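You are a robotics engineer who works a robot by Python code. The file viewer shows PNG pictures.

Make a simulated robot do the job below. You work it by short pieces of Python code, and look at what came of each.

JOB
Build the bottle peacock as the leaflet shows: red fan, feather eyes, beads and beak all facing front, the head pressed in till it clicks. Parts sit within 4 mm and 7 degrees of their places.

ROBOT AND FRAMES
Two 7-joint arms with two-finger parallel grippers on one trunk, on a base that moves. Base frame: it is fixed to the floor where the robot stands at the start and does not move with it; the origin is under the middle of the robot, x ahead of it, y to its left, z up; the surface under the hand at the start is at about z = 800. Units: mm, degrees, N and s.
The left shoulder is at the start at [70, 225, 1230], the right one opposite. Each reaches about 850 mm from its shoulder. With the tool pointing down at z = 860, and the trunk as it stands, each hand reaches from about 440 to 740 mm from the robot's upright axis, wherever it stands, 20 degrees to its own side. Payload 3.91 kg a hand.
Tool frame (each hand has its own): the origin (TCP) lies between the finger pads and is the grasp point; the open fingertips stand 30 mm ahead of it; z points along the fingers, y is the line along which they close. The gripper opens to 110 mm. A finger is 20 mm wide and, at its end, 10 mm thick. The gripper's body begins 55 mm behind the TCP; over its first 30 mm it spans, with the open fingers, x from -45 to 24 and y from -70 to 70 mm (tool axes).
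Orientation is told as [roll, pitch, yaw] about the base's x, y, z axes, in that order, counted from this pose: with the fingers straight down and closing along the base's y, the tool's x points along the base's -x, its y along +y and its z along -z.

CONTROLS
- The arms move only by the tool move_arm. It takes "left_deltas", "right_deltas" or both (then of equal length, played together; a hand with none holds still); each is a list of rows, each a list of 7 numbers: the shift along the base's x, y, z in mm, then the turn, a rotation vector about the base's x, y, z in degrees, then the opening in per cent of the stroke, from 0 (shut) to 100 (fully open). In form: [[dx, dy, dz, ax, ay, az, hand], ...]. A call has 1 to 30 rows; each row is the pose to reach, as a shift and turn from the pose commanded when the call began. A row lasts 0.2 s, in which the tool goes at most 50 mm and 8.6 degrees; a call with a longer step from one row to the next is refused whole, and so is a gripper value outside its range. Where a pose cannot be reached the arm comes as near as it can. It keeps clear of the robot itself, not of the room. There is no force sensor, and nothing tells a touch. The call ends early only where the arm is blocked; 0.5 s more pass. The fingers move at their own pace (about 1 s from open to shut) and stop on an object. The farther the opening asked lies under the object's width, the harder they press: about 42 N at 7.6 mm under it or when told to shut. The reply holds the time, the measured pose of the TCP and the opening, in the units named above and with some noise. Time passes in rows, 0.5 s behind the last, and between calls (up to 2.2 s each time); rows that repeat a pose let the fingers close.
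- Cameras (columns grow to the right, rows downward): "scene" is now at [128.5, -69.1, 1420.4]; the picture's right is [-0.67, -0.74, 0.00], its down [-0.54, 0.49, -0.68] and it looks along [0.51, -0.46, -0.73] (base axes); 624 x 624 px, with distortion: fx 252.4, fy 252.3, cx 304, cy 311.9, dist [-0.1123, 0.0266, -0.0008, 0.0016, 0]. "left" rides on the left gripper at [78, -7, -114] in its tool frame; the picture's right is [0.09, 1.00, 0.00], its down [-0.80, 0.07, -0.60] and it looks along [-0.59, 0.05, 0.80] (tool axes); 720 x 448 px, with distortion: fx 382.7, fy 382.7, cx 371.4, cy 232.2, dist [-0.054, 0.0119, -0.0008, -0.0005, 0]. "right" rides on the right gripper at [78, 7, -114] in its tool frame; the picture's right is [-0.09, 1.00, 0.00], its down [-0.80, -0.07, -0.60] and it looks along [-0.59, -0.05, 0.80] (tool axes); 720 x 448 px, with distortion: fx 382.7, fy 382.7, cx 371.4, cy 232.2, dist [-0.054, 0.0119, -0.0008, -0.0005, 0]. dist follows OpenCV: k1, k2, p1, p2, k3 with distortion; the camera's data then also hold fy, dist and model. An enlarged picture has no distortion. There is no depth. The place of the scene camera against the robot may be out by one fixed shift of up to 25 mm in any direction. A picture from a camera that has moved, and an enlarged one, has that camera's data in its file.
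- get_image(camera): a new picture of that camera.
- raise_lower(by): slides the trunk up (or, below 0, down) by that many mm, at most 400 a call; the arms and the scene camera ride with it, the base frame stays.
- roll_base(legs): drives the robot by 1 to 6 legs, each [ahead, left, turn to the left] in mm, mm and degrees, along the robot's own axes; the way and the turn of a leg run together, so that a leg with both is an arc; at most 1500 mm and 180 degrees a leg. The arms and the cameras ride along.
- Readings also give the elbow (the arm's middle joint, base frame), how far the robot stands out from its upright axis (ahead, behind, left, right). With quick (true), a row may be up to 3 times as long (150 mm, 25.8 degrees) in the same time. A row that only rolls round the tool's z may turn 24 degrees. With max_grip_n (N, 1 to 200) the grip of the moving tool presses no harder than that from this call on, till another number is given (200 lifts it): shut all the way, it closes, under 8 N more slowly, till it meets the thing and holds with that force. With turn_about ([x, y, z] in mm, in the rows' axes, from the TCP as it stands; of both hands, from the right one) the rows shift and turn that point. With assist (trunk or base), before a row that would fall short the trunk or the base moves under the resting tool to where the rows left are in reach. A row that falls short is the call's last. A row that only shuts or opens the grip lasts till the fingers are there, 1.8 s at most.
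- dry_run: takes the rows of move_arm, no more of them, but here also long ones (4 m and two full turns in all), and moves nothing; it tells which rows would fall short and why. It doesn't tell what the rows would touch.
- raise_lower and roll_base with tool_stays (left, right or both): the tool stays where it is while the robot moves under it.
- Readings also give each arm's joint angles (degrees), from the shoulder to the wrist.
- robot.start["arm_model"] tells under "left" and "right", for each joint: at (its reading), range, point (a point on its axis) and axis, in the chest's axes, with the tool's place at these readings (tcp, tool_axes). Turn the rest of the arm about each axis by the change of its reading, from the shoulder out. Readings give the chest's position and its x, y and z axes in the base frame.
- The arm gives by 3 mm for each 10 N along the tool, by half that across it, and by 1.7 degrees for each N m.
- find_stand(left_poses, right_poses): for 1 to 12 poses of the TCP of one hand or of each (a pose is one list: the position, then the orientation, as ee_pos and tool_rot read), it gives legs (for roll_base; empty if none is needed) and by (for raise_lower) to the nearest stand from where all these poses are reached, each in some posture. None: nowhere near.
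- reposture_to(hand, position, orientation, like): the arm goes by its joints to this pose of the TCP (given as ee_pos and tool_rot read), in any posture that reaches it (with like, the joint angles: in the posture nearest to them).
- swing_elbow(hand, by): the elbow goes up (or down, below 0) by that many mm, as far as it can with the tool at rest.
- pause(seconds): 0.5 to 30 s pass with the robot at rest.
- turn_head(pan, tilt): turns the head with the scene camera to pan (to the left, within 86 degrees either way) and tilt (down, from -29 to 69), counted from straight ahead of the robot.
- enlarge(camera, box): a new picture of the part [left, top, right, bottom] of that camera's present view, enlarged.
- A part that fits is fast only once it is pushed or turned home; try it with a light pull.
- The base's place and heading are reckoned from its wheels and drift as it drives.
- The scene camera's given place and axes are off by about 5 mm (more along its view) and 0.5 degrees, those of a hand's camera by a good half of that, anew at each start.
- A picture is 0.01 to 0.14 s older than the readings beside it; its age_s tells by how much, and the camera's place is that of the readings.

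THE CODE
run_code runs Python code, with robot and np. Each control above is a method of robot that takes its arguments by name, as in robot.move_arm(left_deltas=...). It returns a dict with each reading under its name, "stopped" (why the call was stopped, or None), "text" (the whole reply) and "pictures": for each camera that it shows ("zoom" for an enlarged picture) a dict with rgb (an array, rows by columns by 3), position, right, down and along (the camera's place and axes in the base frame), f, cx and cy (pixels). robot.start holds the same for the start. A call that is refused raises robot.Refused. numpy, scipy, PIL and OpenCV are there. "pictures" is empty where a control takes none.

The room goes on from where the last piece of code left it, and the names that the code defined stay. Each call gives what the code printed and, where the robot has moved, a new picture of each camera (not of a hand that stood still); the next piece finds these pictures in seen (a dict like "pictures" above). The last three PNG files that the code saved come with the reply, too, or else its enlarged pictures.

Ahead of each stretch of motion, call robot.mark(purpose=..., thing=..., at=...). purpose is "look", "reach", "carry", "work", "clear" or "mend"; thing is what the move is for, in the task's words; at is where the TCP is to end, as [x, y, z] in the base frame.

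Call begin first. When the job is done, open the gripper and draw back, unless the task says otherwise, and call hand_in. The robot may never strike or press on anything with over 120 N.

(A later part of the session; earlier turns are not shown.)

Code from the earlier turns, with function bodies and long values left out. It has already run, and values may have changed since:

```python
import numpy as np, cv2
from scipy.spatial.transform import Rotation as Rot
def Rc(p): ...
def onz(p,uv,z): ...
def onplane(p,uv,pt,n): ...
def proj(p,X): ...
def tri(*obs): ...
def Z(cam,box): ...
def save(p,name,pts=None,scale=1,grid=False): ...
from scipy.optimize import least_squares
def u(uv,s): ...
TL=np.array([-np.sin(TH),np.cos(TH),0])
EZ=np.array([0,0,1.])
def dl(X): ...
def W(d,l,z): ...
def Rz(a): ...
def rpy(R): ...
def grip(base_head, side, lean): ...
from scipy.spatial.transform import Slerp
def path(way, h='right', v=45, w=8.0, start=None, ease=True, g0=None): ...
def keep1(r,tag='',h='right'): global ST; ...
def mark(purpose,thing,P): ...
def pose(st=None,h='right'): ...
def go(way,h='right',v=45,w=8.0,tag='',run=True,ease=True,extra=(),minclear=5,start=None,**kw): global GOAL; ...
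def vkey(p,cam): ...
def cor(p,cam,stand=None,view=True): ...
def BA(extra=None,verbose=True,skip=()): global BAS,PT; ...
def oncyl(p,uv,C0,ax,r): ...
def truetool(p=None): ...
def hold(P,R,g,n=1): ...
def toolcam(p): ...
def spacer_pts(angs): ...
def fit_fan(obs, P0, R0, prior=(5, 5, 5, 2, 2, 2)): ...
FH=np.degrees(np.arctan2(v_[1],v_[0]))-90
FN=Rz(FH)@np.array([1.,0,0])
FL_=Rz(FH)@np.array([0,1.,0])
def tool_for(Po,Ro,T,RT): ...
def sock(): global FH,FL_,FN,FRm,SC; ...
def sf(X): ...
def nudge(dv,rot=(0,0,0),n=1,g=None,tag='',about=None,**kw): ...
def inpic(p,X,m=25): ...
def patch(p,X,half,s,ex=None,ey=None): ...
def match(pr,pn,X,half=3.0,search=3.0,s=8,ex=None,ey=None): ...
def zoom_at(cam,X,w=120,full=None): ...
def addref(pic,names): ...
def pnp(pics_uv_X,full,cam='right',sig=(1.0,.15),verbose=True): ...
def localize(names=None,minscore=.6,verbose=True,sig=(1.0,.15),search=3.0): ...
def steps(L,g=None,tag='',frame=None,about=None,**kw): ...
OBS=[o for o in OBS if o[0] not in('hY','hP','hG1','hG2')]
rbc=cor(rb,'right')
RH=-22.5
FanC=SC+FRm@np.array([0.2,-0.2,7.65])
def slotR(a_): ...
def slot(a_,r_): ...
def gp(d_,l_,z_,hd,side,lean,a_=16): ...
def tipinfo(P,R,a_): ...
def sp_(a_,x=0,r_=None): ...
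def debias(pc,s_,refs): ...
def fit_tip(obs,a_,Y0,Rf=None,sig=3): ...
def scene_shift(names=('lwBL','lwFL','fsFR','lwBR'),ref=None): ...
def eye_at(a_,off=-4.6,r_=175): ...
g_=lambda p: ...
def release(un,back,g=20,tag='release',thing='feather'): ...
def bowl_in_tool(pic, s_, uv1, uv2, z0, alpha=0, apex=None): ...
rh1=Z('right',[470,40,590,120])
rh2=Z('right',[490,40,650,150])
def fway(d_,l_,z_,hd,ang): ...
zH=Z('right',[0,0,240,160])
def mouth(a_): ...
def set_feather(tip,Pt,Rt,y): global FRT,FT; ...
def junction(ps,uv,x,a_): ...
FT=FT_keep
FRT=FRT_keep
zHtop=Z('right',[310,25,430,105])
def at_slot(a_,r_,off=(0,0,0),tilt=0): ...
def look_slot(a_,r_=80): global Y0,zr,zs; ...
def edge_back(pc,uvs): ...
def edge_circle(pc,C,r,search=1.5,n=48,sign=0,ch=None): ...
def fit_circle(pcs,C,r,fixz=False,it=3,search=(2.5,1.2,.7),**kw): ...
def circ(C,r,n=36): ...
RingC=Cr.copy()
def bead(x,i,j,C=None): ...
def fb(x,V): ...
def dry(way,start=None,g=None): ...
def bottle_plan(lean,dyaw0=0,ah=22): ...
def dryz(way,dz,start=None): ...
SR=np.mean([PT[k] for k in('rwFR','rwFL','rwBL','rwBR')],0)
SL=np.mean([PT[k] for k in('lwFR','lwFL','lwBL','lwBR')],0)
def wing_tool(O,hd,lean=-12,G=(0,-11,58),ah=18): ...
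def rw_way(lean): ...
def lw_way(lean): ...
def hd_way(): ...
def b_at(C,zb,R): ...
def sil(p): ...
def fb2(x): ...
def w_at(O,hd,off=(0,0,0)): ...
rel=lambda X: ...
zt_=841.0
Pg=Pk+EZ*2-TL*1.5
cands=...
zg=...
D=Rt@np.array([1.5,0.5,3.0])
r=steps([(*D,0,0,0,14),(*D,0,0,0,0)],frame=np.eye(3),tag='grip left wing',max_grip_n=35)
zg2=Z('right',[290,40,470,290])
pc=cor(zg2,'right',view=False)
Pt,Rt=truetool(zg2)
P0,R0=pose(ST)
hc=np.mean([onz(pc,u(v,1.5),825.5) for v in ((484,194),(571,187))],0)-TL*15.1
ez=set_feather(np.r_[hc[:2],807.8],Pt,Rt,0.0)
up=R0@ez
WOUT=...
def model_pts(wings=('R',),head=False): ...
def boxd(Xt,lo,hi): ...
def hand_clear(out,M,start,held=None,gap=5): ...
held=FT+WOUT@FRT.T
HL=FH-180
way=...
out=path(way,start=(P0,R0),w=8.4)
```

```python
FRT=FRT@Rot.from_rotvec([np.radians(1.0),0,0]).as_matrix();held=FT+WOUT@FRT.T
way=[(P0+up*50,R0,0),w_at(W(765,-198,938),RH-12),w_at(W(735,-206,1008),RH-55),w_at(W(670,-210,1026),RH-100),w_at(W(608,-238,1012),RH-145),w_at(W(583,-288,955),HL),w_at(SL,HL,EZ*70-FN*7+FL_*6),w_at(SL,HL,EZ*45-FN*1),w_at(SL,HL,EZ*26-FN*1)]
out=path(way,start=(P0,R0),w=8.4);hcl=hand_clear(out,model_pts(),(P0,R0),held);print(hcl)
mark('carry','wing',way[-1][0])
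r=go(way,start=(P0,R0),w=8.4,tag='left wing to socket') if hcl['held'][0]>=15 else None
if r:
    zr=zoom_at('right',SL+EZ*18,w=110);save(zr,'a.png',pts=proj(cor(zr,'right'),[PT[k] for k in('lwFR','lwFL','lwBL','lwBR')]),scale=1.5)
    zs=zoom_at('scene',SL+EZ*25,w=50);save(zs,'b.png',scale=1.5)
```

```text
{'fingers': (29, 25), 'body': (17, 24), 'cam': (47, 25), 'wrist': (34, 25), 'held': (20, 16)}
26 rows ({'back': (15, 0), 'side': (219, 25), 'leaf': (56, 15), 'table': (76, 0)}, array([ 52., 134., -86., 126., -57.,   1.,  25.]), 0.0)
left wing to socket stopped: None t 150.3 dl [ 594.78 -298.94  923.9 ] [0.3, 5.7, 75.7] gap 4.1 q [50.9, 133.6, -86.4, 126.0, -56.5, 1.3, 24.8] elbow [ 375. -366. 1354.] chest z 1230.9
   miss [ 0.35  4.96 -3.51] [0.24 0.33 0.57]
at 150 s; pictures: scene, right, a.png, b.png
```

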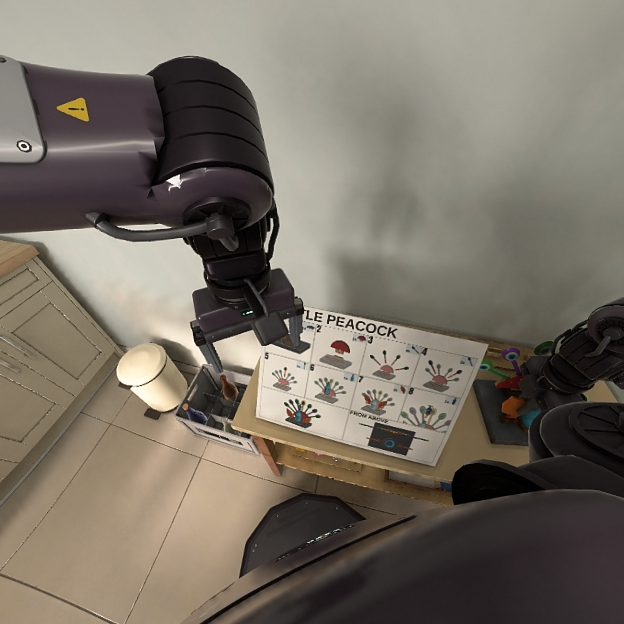

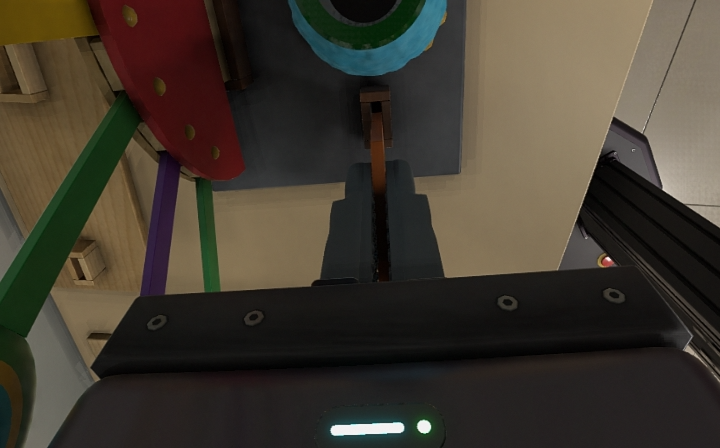

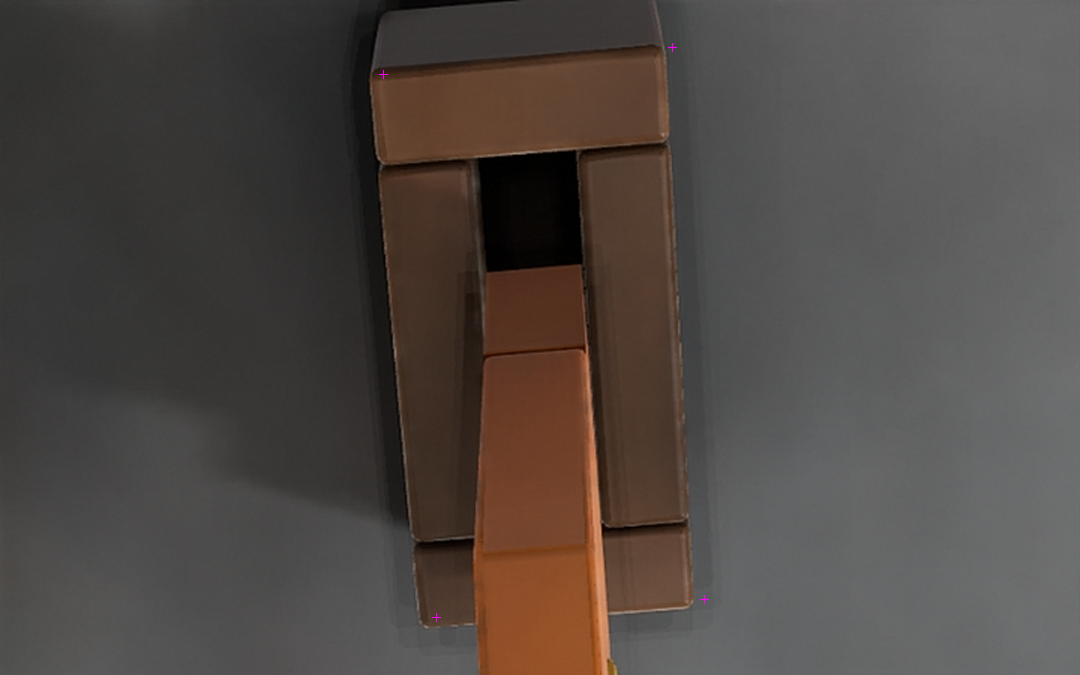

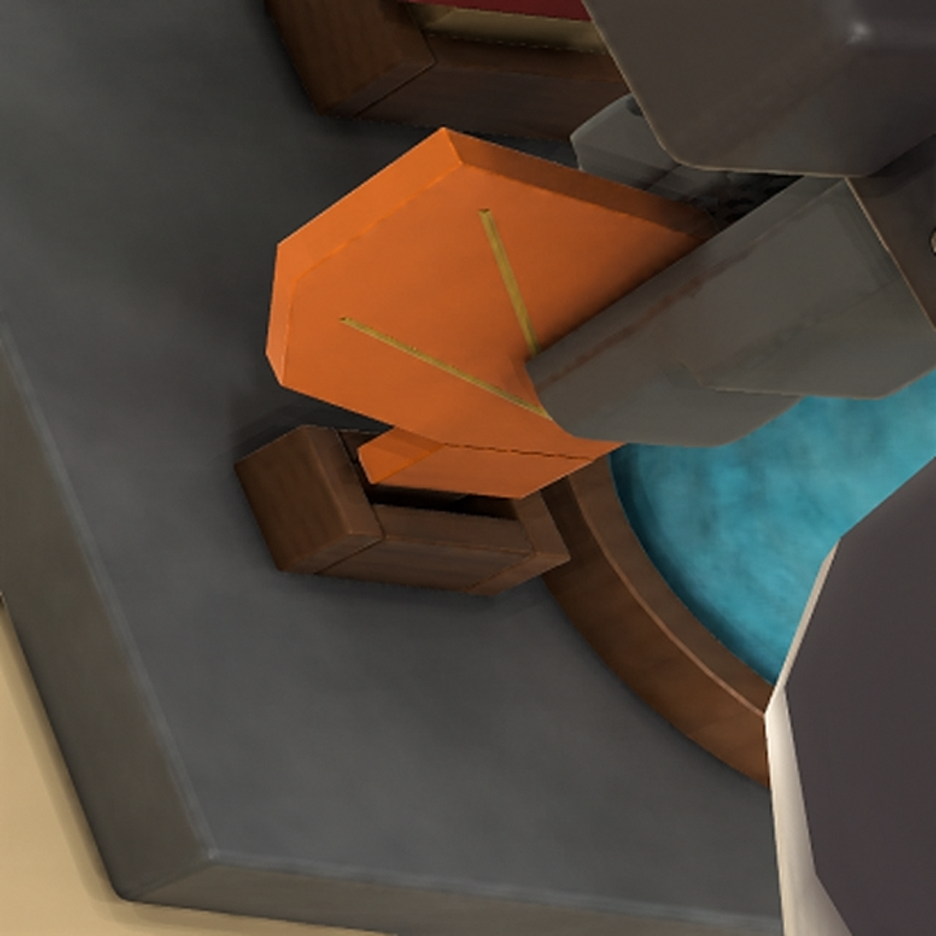

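```python
pr=debias(cor(zr,'right'),1.5,[((371,70),PT['lwBR']),((664,44),PT['lwFR']),((419,629),PT['lwBL']),((694,607),PT['lwFL'])])
ps=debias(cor(zs,'scene'),1.5,[((305,425),PT['lwBL']),((348,544),PT['lwFL']),((570,558),PT['lwFR'])])
rel=lambda X:((X-SL)@FRm).round(2)
for k,v in (('open inner B',(472,159)),('open inner F',(579,150)),('outer F',(604,527)),('outer B line',(412,542))): print(k,rel(onz(pr,u(v,1.5),zt_)))
Pt,Rt=truetool(zr);O=Pt+Rt@FT;print('tab origin by pose',rel(O),'rot',np.degrees(Rot.from_matrix((Rz(180)@FRm).T@Rt@FRT).as_rotvec()).round(2))
X,e=tri((pr,u((582,264),1.5)),(ps,u((522,498),1.5)));print('inner front bottom',rel(X),e.round(2));xf=rel(X)[0]
X,e=tri((pr,u((585,349),1.5)),(ps,u((596,459),1.5)));print('inner front junction',rel(X),e.round(2))
for k,v in (('outer front bottom',(372,484)),('inner front bottom',(522,498)),('outer junction',(444,445)),('inner junction',(596,459)),('tip',(463,164))): print(k,rel(onplane(ps,u(v,1.5),SL+FN*xf,FN)))
print([rel(onz(pr,u(v,1.5),O[2]+1.5)) for v in((487,272),(582,264))])
```

```text
bias px [-7.71  2.03] scatter [[-0.0, -4.8], [2.3, -4.1], [-3.4, 5.6], [1.1, 3.3]]
  bias px [-1.74  1.26] scatter [[0.7, -2.5], [-2.0, 4.9], [1.3, -2.3]]
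open inner B [  2.79 -10.27  18.  ]
open inner F [ -2.96 -10.28  18.  ]
outer F [-3.02 10.28 18.  ]
outer B line [ 7.85 10.29 18.  ]
tab origin by pose [ 0.27  4.17 23.77] rot [-0.31 -0.33  0.39]
inner front bottom [-2.54 -6.06 25.83] [0.17 0.17]
inner front junction [-2.4  -5.78 41.94] [0.13 0.13]
outer front bottom [-2.54 14.08 25.12]
inner front bottom [-2.54 -5.69 26.21]
outer junction [-2.54 14.34 41.48]
inner junction [-2.54 -5.21 42.56]
tip [ -2.54  64.77 126.9 ]
[array([ 2.3 , -5.98, 25.27]), array([-2.7 , -6.  , 25.27])]
at 150 s; pictures: none, as the robot has not moved
```

```python
mark('work','wing',pose(ST)[0]+FRm@np.array([.1,-4.1,-24]))
r=steps([(.1,-4.1,-2.5),(.1,-4.1,-8.5)],tag='tab in mouth')
zr=zoom_at('right',SL+EZ*18,w=110);save(zr,'a.png',scale=1.5)
zs=zoom_at('scene',SL+EZ*25,w=50);save(zs,'b.png',scale=1.5)
```

```text
tab in mouth stopped: None t 151.3 dl [ 595.85 -304.67  916.3 ] [0.0, 5.7, 75.5] gap 4.1 q [50.8, 133.1, -88.3, 125.1, -54.6, 0.5, 23.9] elbow [ 376. -366. 1354.] chest z 1230.9
   asked [ 0.1 -4.1 -8.5] [0. 0. 0.] read [ 0.31 -5.82 -7.6 ] [ 0.   -0.3  -0.17] dq [-0.1 -0.5 -1.9 -0.9  1.9 -0.8 -0.9]
at 151 s; pictures: scene, right, a.png, b.png
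```

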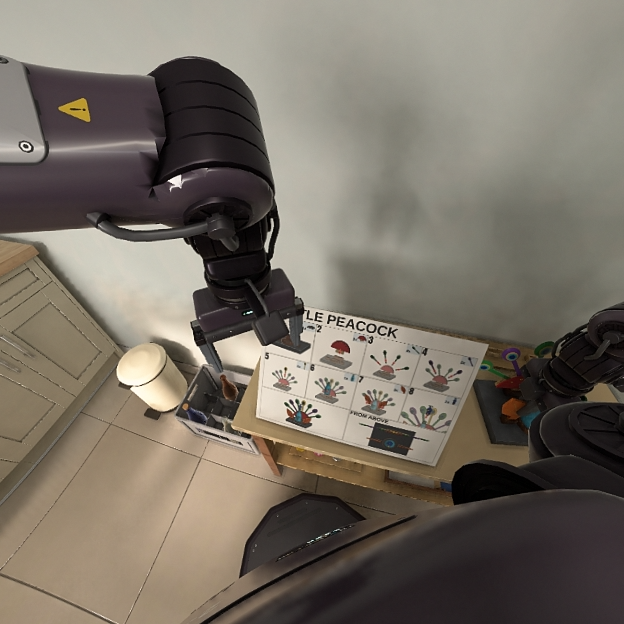

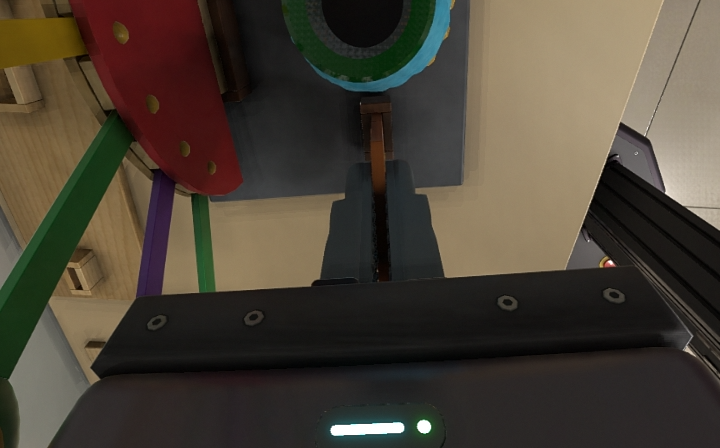

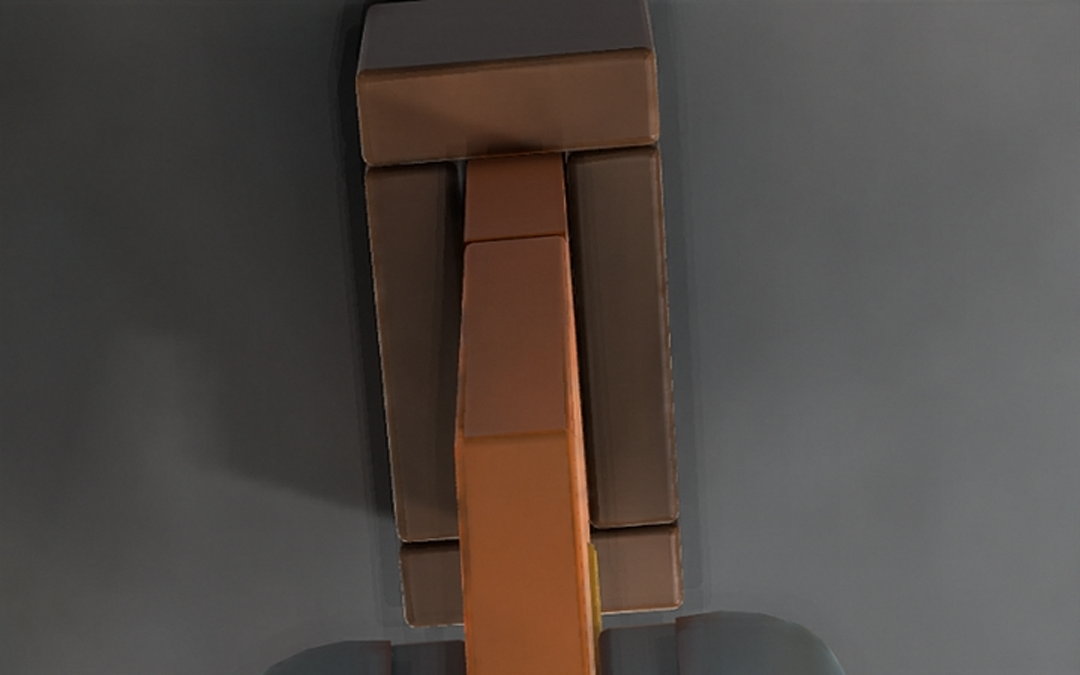

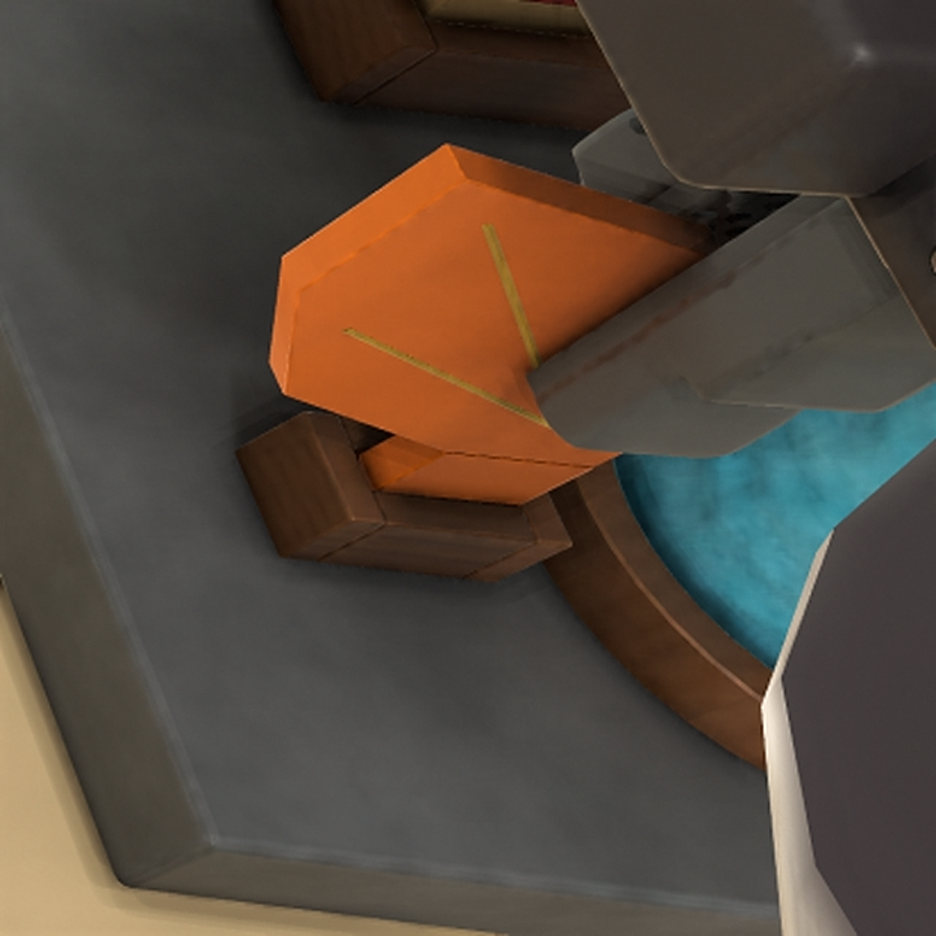

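```python
r=steps([(0.1,.4,-5),(.1,.4,-13),(.1,.4,-20)],tag='push left wing')
zr=zoom_at('right',SL+EZ*18,w=110);save(zr,'a.png',scale=1.5)
zs=zoom_at('scene',SL+EZ*25,w=50);save(zs,'b.png',scale=1.5)
Pt,Rt=truetool(zr);O=Pt+Rt@FT;print('tab origin by pose',rel(O))
zmouth2=Z('right',[260,0,470,131]);save(zmouth2,'c.png',scale=1.5)
```

```text
push left wing stopped: None t 152.2 dl [ 595.22 -305.25  901.1 ] [-0.3, 5.6, 75.7] gap 4.1 q [50.7, 131.3, -91.2, 123.7, -51.8, -0.9, 23.2] elbow [ 386. -368. 1348.] chest z 1231.1
   asked [  0.1   0.4 -20. ] [0. 0. 0.] read [ -0.7  -0.5 -15.2] [ 0.1  -0.3   0.23] dq [-0.1 -1.8 -2.9 -1.4  2.8 -1.4 -0.7]
tab origin by pose [ 1.46  0.29 -0.19]
at 152 s; pictures: scene, right, a.png, b.png, c.png
```

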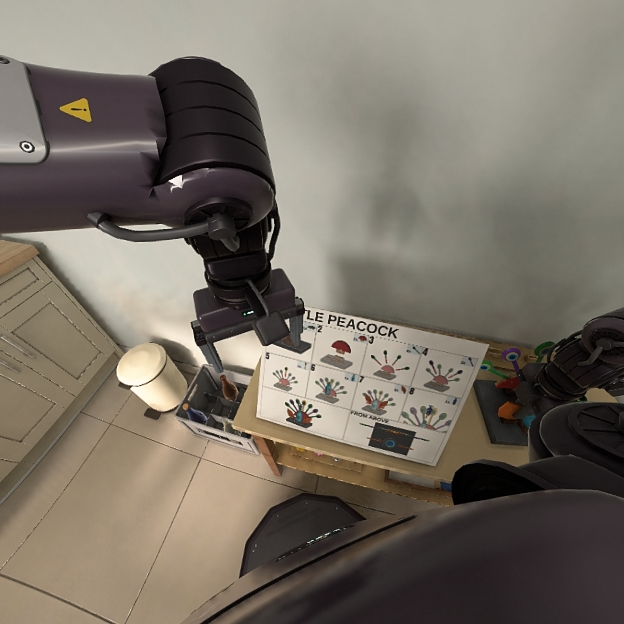

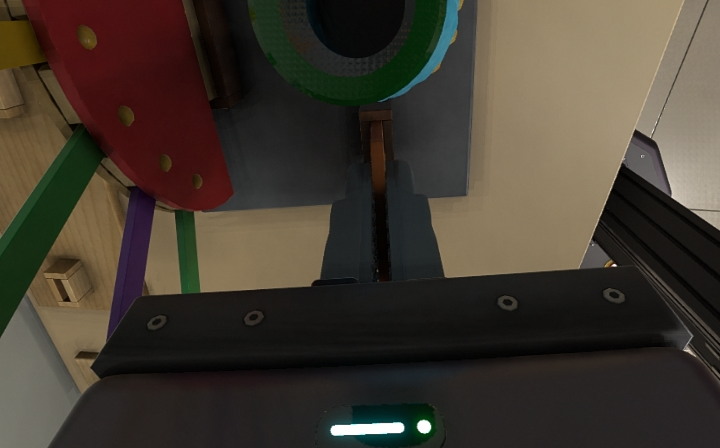

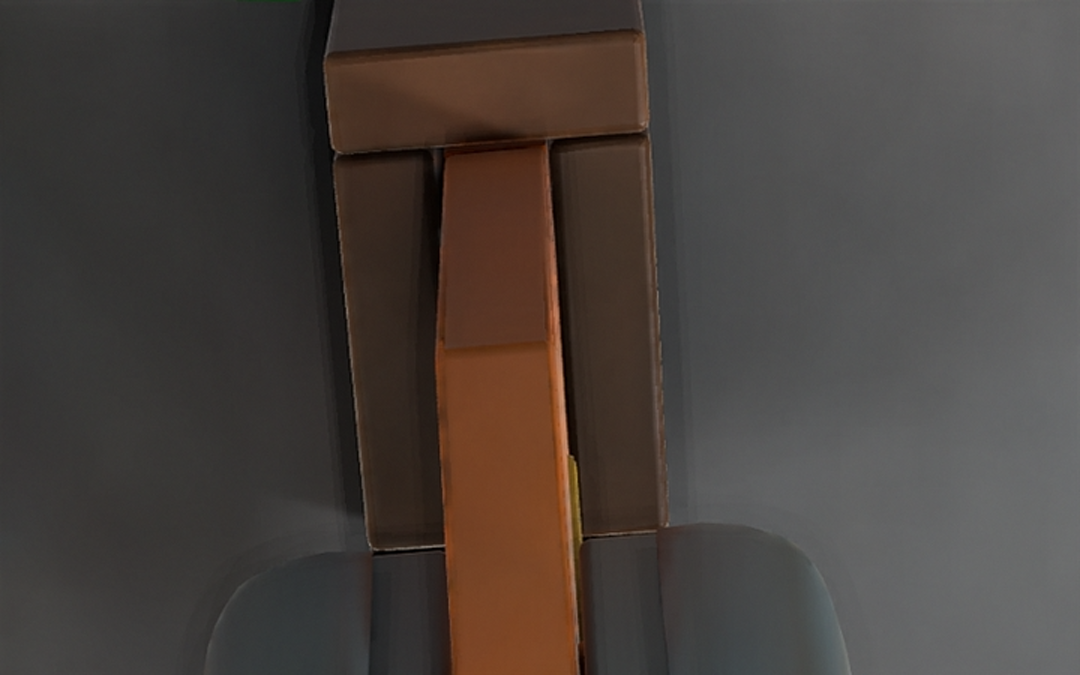

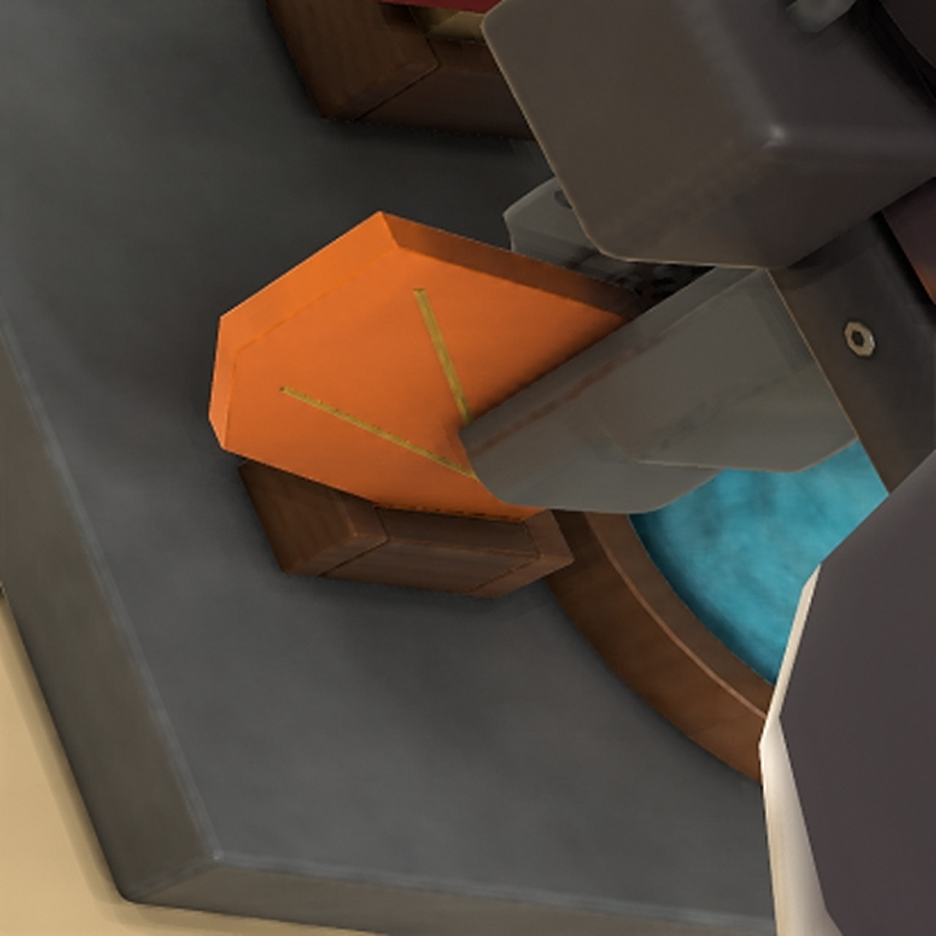

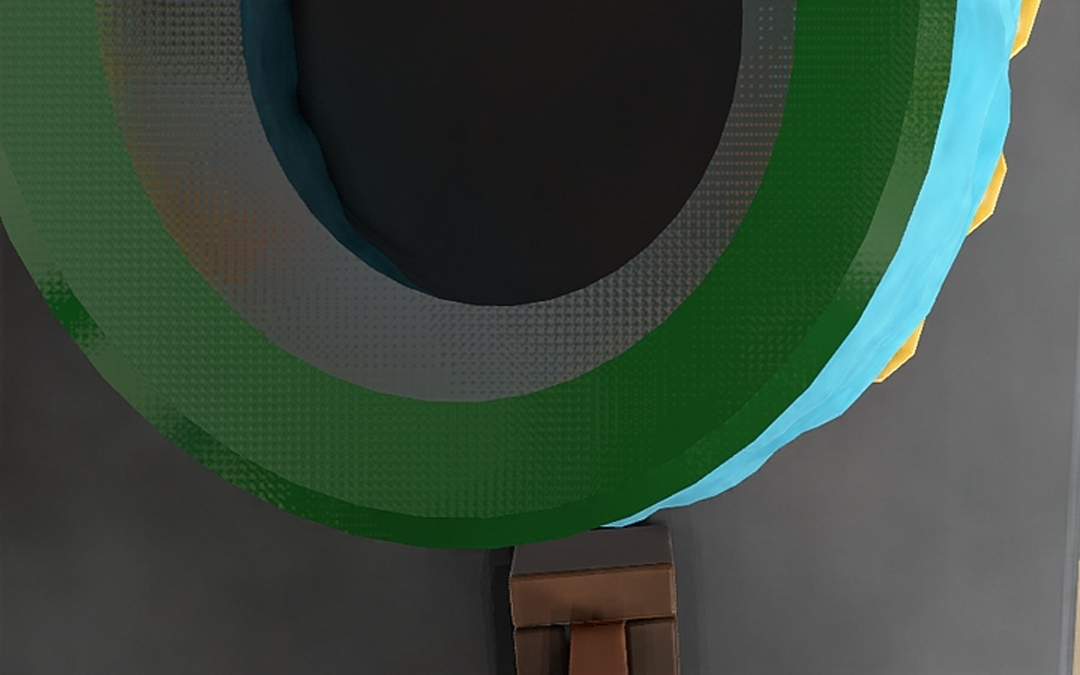

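```python
for k,v in list(globals().items()):
    if isinstance(v,dict) and 'rgb' in v and 'position' in v:
        X=W(717,92,835);uv=proj(v,X)[0];zc=((X-np.array(v['position']))@Rc(v))[2];H_,W_=v['rgb'].shape[:2]
        if zc>0 and 0<uv[0]<W_ and -60<uv[1]<H_ and v['position'][2]<1380: print(k,v['rgb'].shape,round(v['f']),dl(v['position']).round(0),uv.round(0),round(v['f']/zc,1))
for k in ('hBeak','hC1','hC2','hC3','hEyeR'):
    X,e=tri(*[(cor(o[3],o[1],o[2]),o[4]) for o in OBS if o[0]==k]);print(k,dl(X).round(1),e.round(1))
z3=Z('scene',[415,400,445,430]);save(z3,'c.png',scale=1.2)
z4=Z('scene',[425,395,462,420]);save(z4,'b.png',scale=1.2)
```

```text
b (450, 720, 3) 515 [ 294.   58. 1237.] [ 35. 213.] 0.9
p_ (450, 720, 3) 1706 [ 711. -246.  967.] [356. 275.] 4.8
l1a (450, 720, 3) 916 [ 453. -116. 1237.] [149. 233.] 1.9
r2a (450, 720, 3) 755 [ 597.  -85. 1276.] [508. 189.] 1.6
r2b (450, 720, 3) 2122 [ 597.  -85. 1276.] [328. 219.] 4.5
l2a (450, 720, 3) 1268 [ 428.  177. 1238.] [520. -57.] 3.0
g3c (450, 720, 3) 1641 [ 701. -403. 1173.] [110. 376.] 3.0
r2ac (450, 720, 3) 755 [ 597.  -88. 1277.] [513. 196.] 1.6
rbc (450, 720, 3) 1706 [ 711. -246.  967.] [358. 275.] 4.8
full (448, 720, 3) 383 [ 710. -215.  931.] [382. 187.] 1.2
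rh1 (450, 720, 3) 2036 [ 796.   17. 1116.] [236. 184.] 7.7
rh2 (450, 720, 3) 1477 [ 799.   12. 1062.] [222. 271.] 6.6
rc (448, 720, 3) 383 [ 777.  107. 1223.] [304. -17.] 1.2
zA (450, 720, 3) 930 [ 777.  107. 1223.] [170. -41.] 2.9
rG (448, 720, 3) 383 [820. 203. 957.] [96. 21.] 2.7
zH (450, 720, 3) 1004 [820. 203. 957.] [285.  66.] 7.1
zH2 (450, 720, 3) 813 [820. 183. 935.] [103.  61.] 7.0
rG2 (448, 720, 3) 383 [820. 183. 935.] [40. 26.] 3.3
rPf (448, 720, 3) 383 [ 717.   77. 1091.] [370.  66.] 1.6
zHtop (450, 720, 3) 2088 [ 717.   77. 1091.] [359. 231.] 8.9
hBeak [687.4  91.7 850. ] [0.9 2.  1.  1.  2.5]
hC1 [719.2  82.9 880.1] [0.8 1.6 1.  1.  2.3]
hC2 [719.2  91.9 882.1] [0.9 1.6 1.  0.9 2.4]
hC3 [718.9 100.8 880.3] [0.9 1.7 1.1 2.2]
hEyeR [708.9  81.  857.5] [0.7 1.5 1.1 1.  2.4]
at 152 s; pictures: c.png, b.png
```

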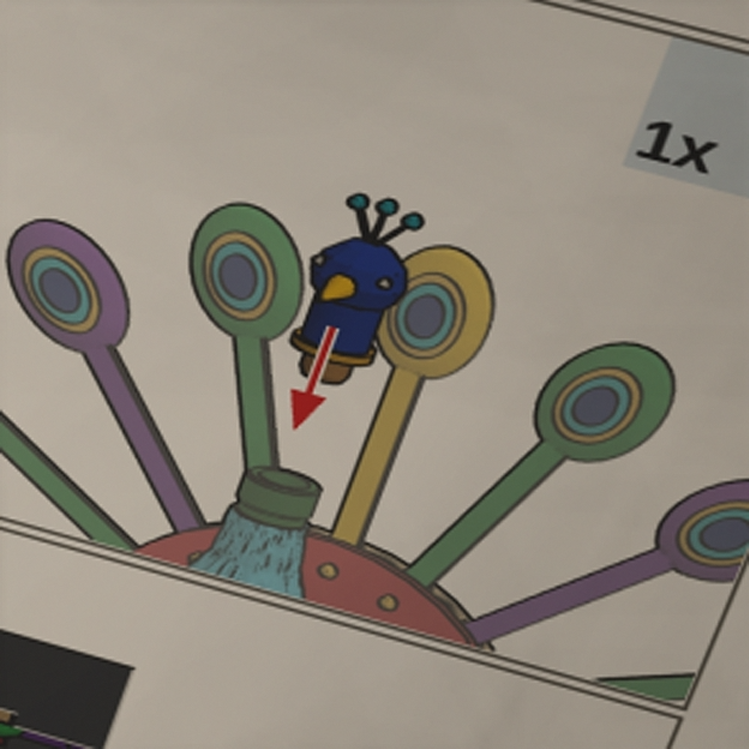

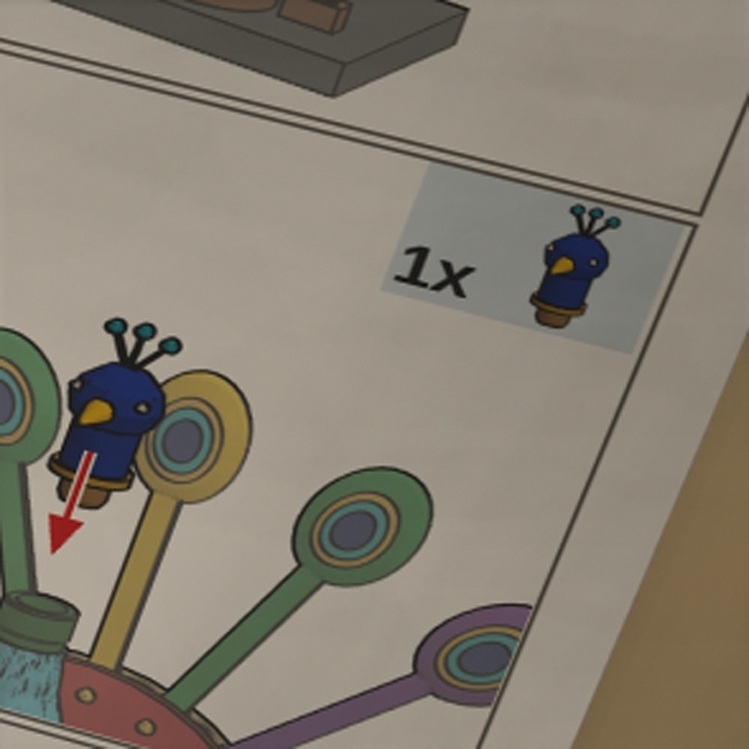

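```python
save(rh1,'a.png',scale=1.5);save(rh2,'b.png',scale=1.5);save(rbc,'c.png',scale=1.5)
```

```text
at 152 s; pictures: a.png, b.png, c.png
```

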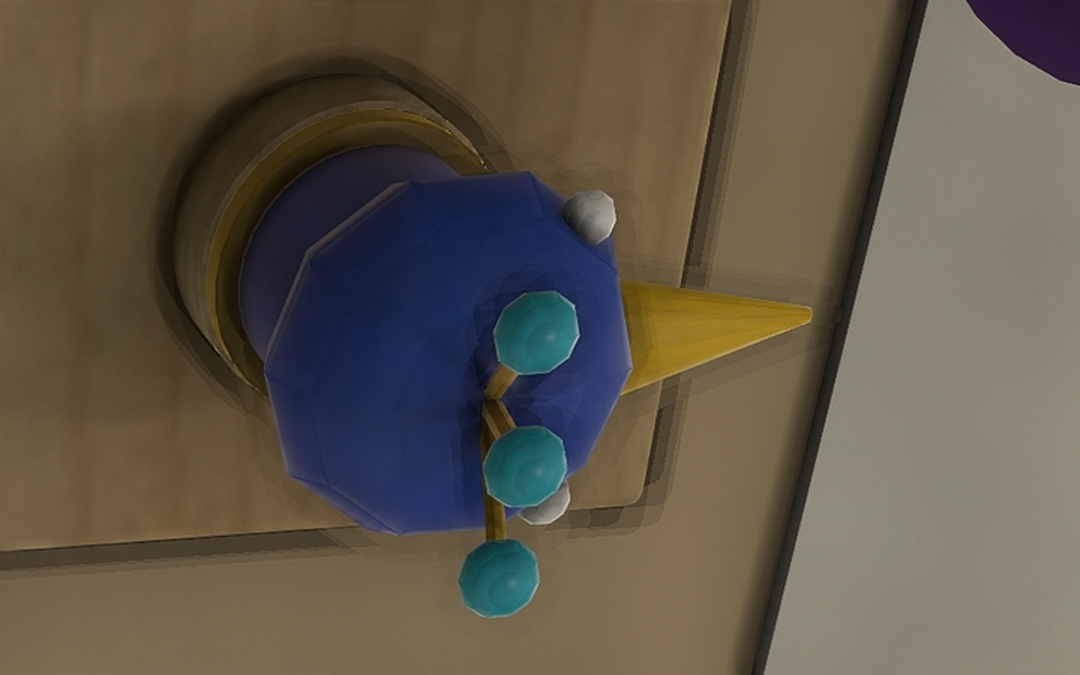

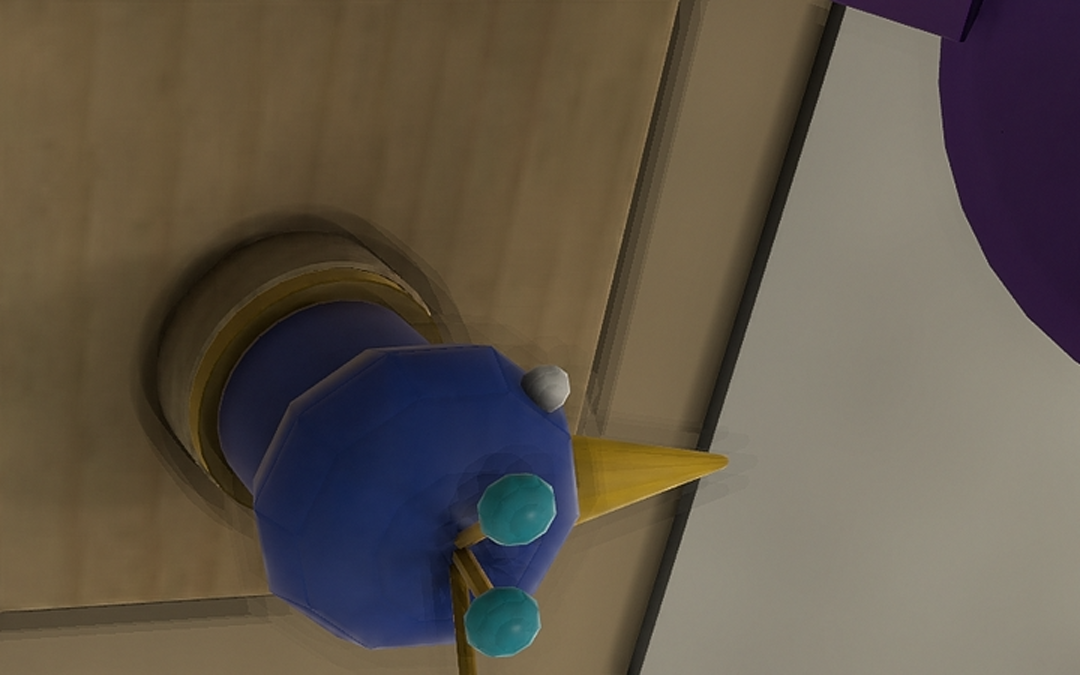

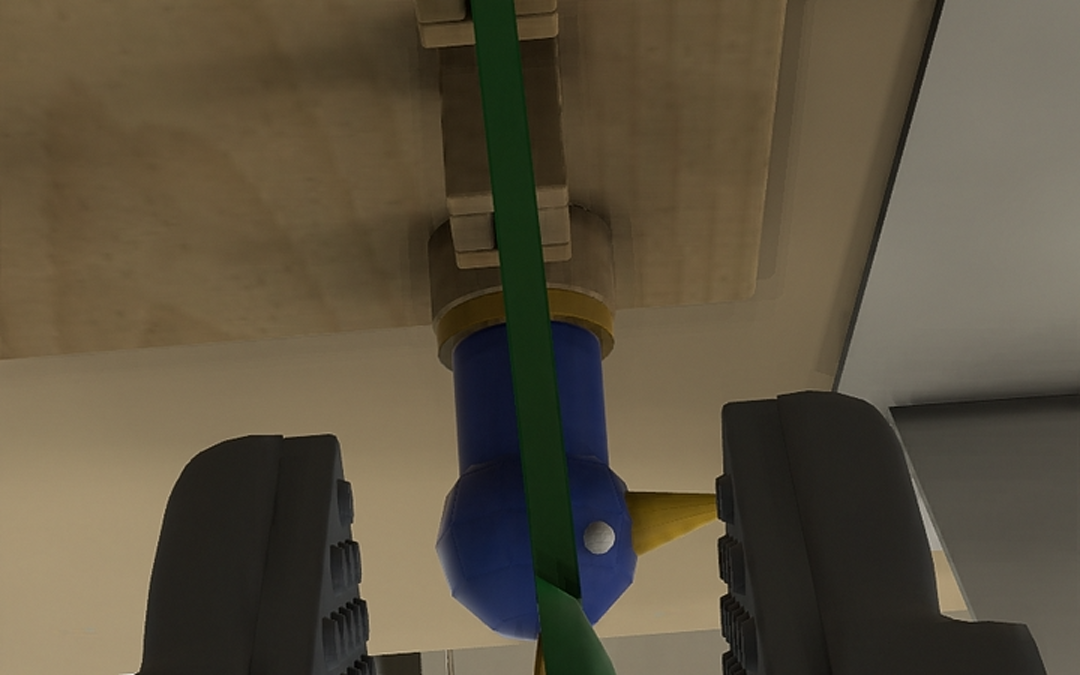

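```python
pc=cor(rbc,'right') if 'dist' in rbc and False else rbc
for k,v in (('collar top B',(438,346)),('collar top F',(614,339)),('holder top B',(433,323)),('holder top F',(614,317)),('holder bot B',(428,245)),('holder bot F',(611,240)),('ball B',(438,546)),('ball F',(636,545)),('neck B',(456,400)),('neck F',(605,400))): print(k,dl(onplane(pc,u(v,1.5),W(717,92,850),TL)).round(1))
X,e=tri((cor(rh1,'right'),u((449,354),1.5)),(cor(rh2,'right'),u((416,497),1.5)),(cor(zH,'right'),u((484,292),1.5)),(pc,u((537,543),1.5)));print('ball',dl(X).round(1),e.round(1))
pt=cor(zHtop,'right',view=False)
a1,a2=onz(pt,u((463,556),1.5),857.5),onz(pt,u((429,211),1.5),857.5);c1,c3=onz(pt,u((612,503),1.5),880.2),onz(pt,u((586,189),1.5),880.2);bk=onz(pt,u((152,423),1.5),850);bc=onz(pt,u((572,376),1.5),853)
ang=lambda v:np.degrees(np.arctan2(dl(v)[1],dl(v)[0]))
print('eyes',ang(a2-a1)-90,'crest',ang(c3-c1)-90,'beak',ang(bc-bk),dl(bc),dl(bk))
HB=W(717,92.6,853)
Rhk=Rz(-90)@grip(RH,1,0);Rhl=Rz(-90)@grip(FH,1,0);Phk=HB+EZ*17;Phl=np.r_[RingC[:2],1022]
P0,R0=pose(ST)
wayH=[(P0+EZ*58,R0,20),(W(592,-272,1045),Rz(8)@R0,26),(W(640,-222,1085),Rz(-40)@Rhk,34),(W(712,-130,1065),Rz(-8)@Rhk,44),(W(717,60,985),Rhk,46),(Phk+EZ*60,Rhk,46),(Phk,Rhk,46)]
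print(hand_clear(path(wayH,start=(P0,R0))[1:],model_pts(('R','L')),(P0+EZ*30,R0),gap=35))
go(wayH,start=(P0,R0),run=False)
wayI=[(Phk+EZ*60,Rhk,0),(W(717,50,1000),Rhk,0),(W(712,-130,1075),Rhk,0),(W(660,-215,1090),Rhl,0),(W(600,-300,1075),Rhl,0),(Phl+EZ*36,Rhl,0),(Phl+EZ*20,Rhl,0),(Phl-EZ*15,Rhl,0)]
for dz in (0,20,40): print(dz,dryz(wayH+wayI,dz))
```

```text
collar top B [730.2  92.  824.1]
collar top F [705.5  92.  825.1]
holder top B [730.7  92.  820.6]
holder top F [705.3  92.  821.9]
holder bot B [730.8  92.  808.8]
holder bot F [704.9  92.  810.3]
ball B [731.9  92.  853.4]
ball F [704.6  92.  855.4]
neck B [728.2  92.  832.3]
neck F [707.4  92.  834. ]
ball [717.9  91.5 853.8] [0.9 0.4 0.5 0.5]
eyes 0.7147063961174638 crest 0.7126635501789309 beak 0.817665064739872 [715.23  91.63 853.  ] [684.94  91.2  850.  ]
{'fingers': (1, 0), 'body': (16, 0), 'cam': (49, 0), 'wrist': (36, 0)}
20 rows ({'back': (52, 16), 'side': (223, 0), 'leaf': (34, 19), 'table': (36, 19)}, array([-62., 139.,  28., 100., -45.,  14.,   1.]), 0.0)
0 every row is in reach
20 every row is in reach
40 every row is in reach
at 152 s; pictures: scene
```

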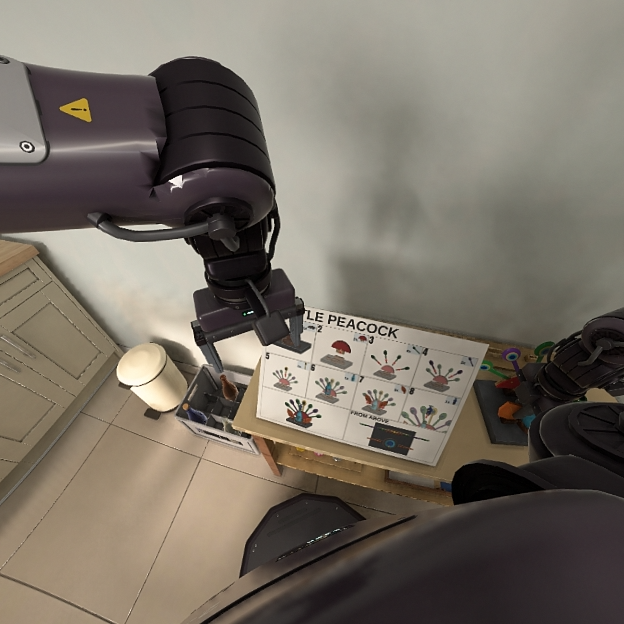

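```python
r=release(EZ*4.5,55,g=20,thing='wing')
HB=W(717.3,92.0,853.8);Rhk=Rz(-90+.7)@grip(RH,1,0);Phk=HB+EZ*17;Pg=Phk+EZ*3-TL*2
P0,R0=pose(ST)
wayH=[(W(590,-275,1040),Rz(8)@R0,26),(W(640,-222,1082),Rz(-40)@Rhk,34),(W(712,-130,1062),Rz(-8)@Rhk,44),(W(717,55,985),Rhk,46),(Pg+EZ*65,Rhk,46),(Pg+EZ*30,Rhk,46),(Pg,Rhk,46)]
hcl=hand_clear(path(wayH,start=(P0,R0)),model_pts(('R','L')),(P0,R0),gap=35);print(hcl)
mark('reach','head',Pg)
r=go(wayH,start=(P0,R0),tag='at head',minclear=15)
if r:
    rHk=robot.get_image(camera='right')['pictures']['right']
    zg=Z('right',[280,90,480,260]);save(zg,'a.png',scale=1.5)
zs=Z('scene',[460,320,624,484]);save(zs,'b.png',scale=1.5)
```

```text
release stopped: None t 153.8 dl [ 592.35 -300.92  955.4 ] [0.3, 6.1, 75.8] gap 22.0 q [49.8, 138.1, -81.0, 128.2, -59.5, 5.4, 24.9] elbow [ 357. -362. 1368.] chest z 1230.3
   asked [ 1.05  5.27 59.24] [0. 0. 0.] read [-1.   5.1 54.3] [-0.34  0.7   0.04] dq [-0.9  6.8 10.2  4.5 -7.7  6.3  1.7]
{'fingers': (19, 0), 'body': (18, 0), 'cam': (57, 0), 'wrist': (47, 0)}
19 rows ({'back': (52, 18), 'side': (230, 0), 'leaf': (35, 18), 'table': (40, 18)}, array([-61., 139.,  28., 101., -45.,  14.,   0.]), 0.0)
at head stopped: None t 158.1 dl [719.33  89.16 873.4 ] [0.0, -0.3, 157.8] gap 50.8 q [-59.7, 139.4, 25.7, 101.7, -43.5, 14.3, 1.4] elbow [ 631. -110. 1334.] chest z 1232.0
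   miss [ 2.03 -0.84 -0.4 ] [-0.   0.3 -0.4]
at 158 s; pictures: scene, right, a.png, b.png
```

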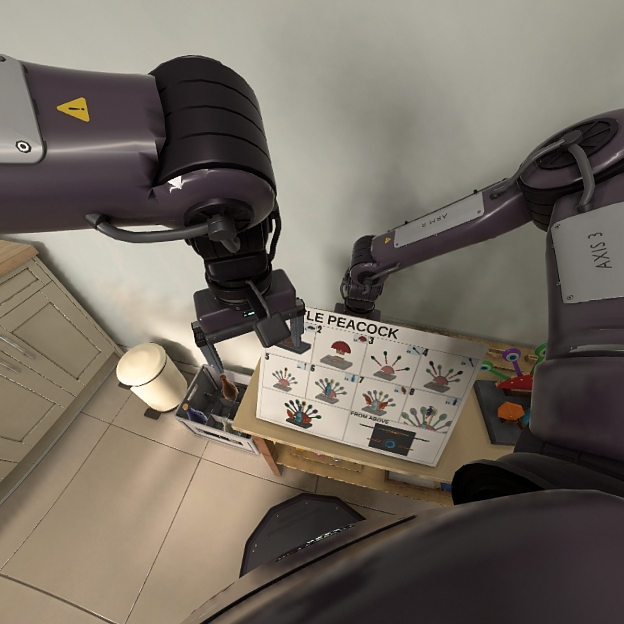

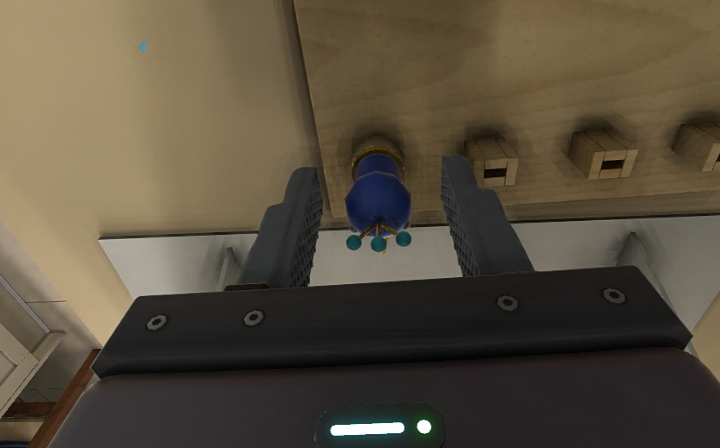

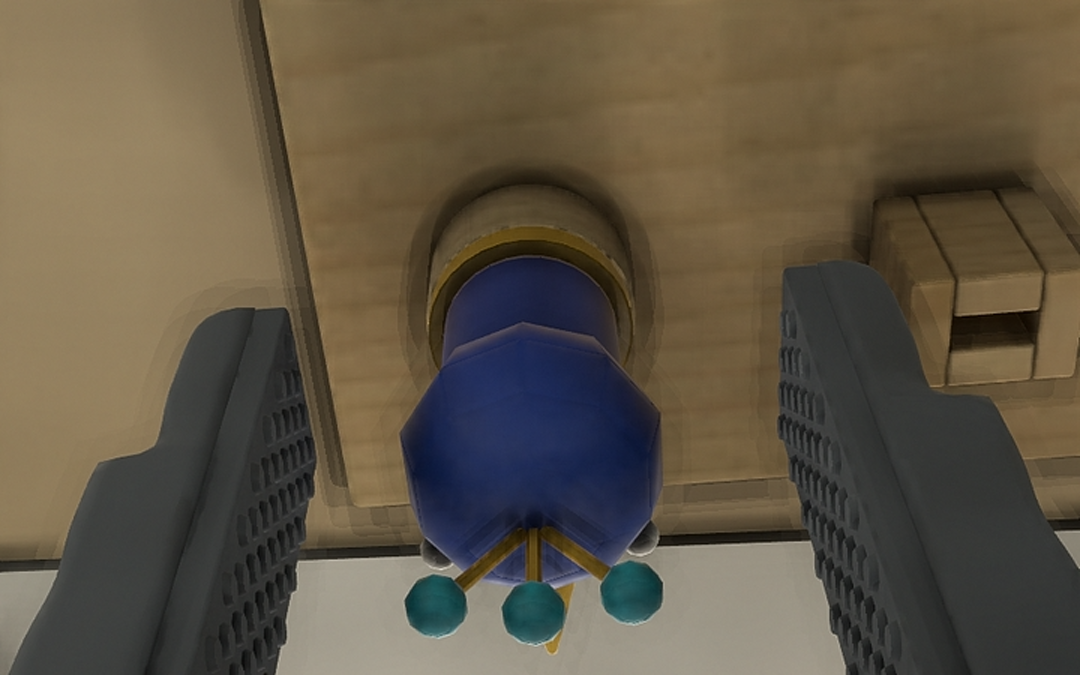

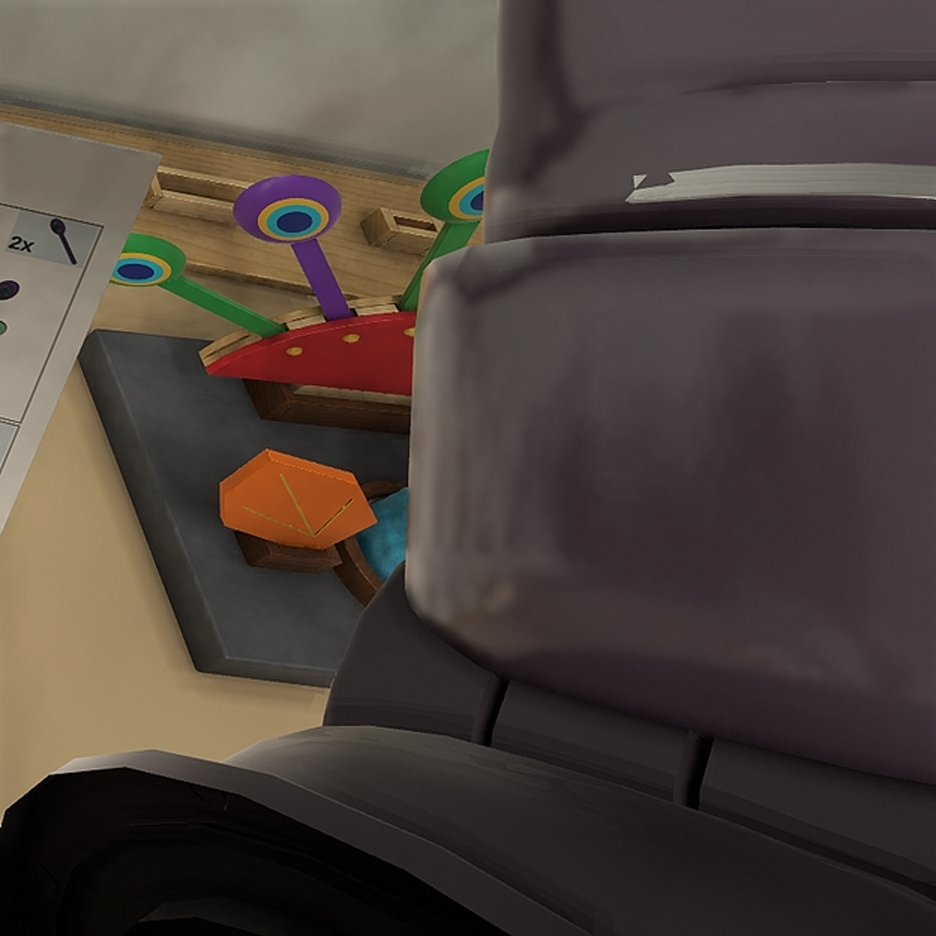

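```python
pc=cor(zg,'right',view=False);Pt,Rt=truetool(zg);print('tool',dl(Pt))
for k,v,z in (('ball',(533,455),853.8),('c left',(436,606),880.3),('c mid',(533,612),882.1),('c right',(632,592),880.2),('beak',(552,653),850),('crest root',(534,527),867)):
    X=onz(pc,u(v,1.5),z);print(k,dl(X).round(1),'tool',((X-Pt)@Rt).round(1))
# collar top outer edge and neck foot
E=[onz(pc,u(v,1.5),824.6) for v in ((430,320),(450,276),(490,246),(530,239),(575,248),(612,276),(632,320))]
s=least_squares(lambda x:[np.hypot(*(e[:2]-x[:2]))-x[2] for e in E],np.r_[HB[:2],12.4]);X=np.r_[s.x[:2],824.6];print('collar',dl(X).round(1),s.x[2].round(1),((X-Pt)@Rt).round(1))
E=[onz(pc,u(v,1.5),824.6) for v in ((445,330),(460,289),(495,263),(530,256),(570,264),(603,290),(616,330))]
s=least_squares(lambda x:[np.hypot(*(e[:2]-x[:2]))-x[2] for e in E],np.r_[HB[:2],10.2]);X=np.r_[s.x[:2],824.6];print('neck',dl(X).round(1),s.x[2].round(1),((X-Pt)@Rt).round(1))
for k,v in (('Pf BL',(917,283)),('Pf BR',(1078,268)),('Pf FR',(1076,374))): print(k,dl(onz(pc,u(v,1.5),833)).round(1))
```

```text
tool [720.25  90.36 874.27]
ball [714.8  91.6 853.8] tool [-5.3 -1.2 20.5]
c left [715.9 100.8 880.3] tool [ -4.3 -10.4  -6. ]
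c mid [715.9  91.8 882.1] tool [-4.4 -1.5 -7.8]
c right [716.   82.7 880.2] tool [-4.3  7.6 -5.9]
beak [684.   91.6 850. ] tool [-36.1  -1.3  24.5]
crest root [714.7  91.7 867. ] tool [-5.5 -1.3  7.3]
collar [713.8  91.7 824.6] 12.4 [-6.1 -1.3 49.7]
neck [713.6  91.7 824.6] 10.5 [-6.3 -1.3 49.7]
Pf BL [721.   47.3 833. ]
Pf BR [721.4  29.4 833. ]
Pf FR [707.6  27.7 833. ]
at 158 s; pictures: none, as the robot has not moved
```

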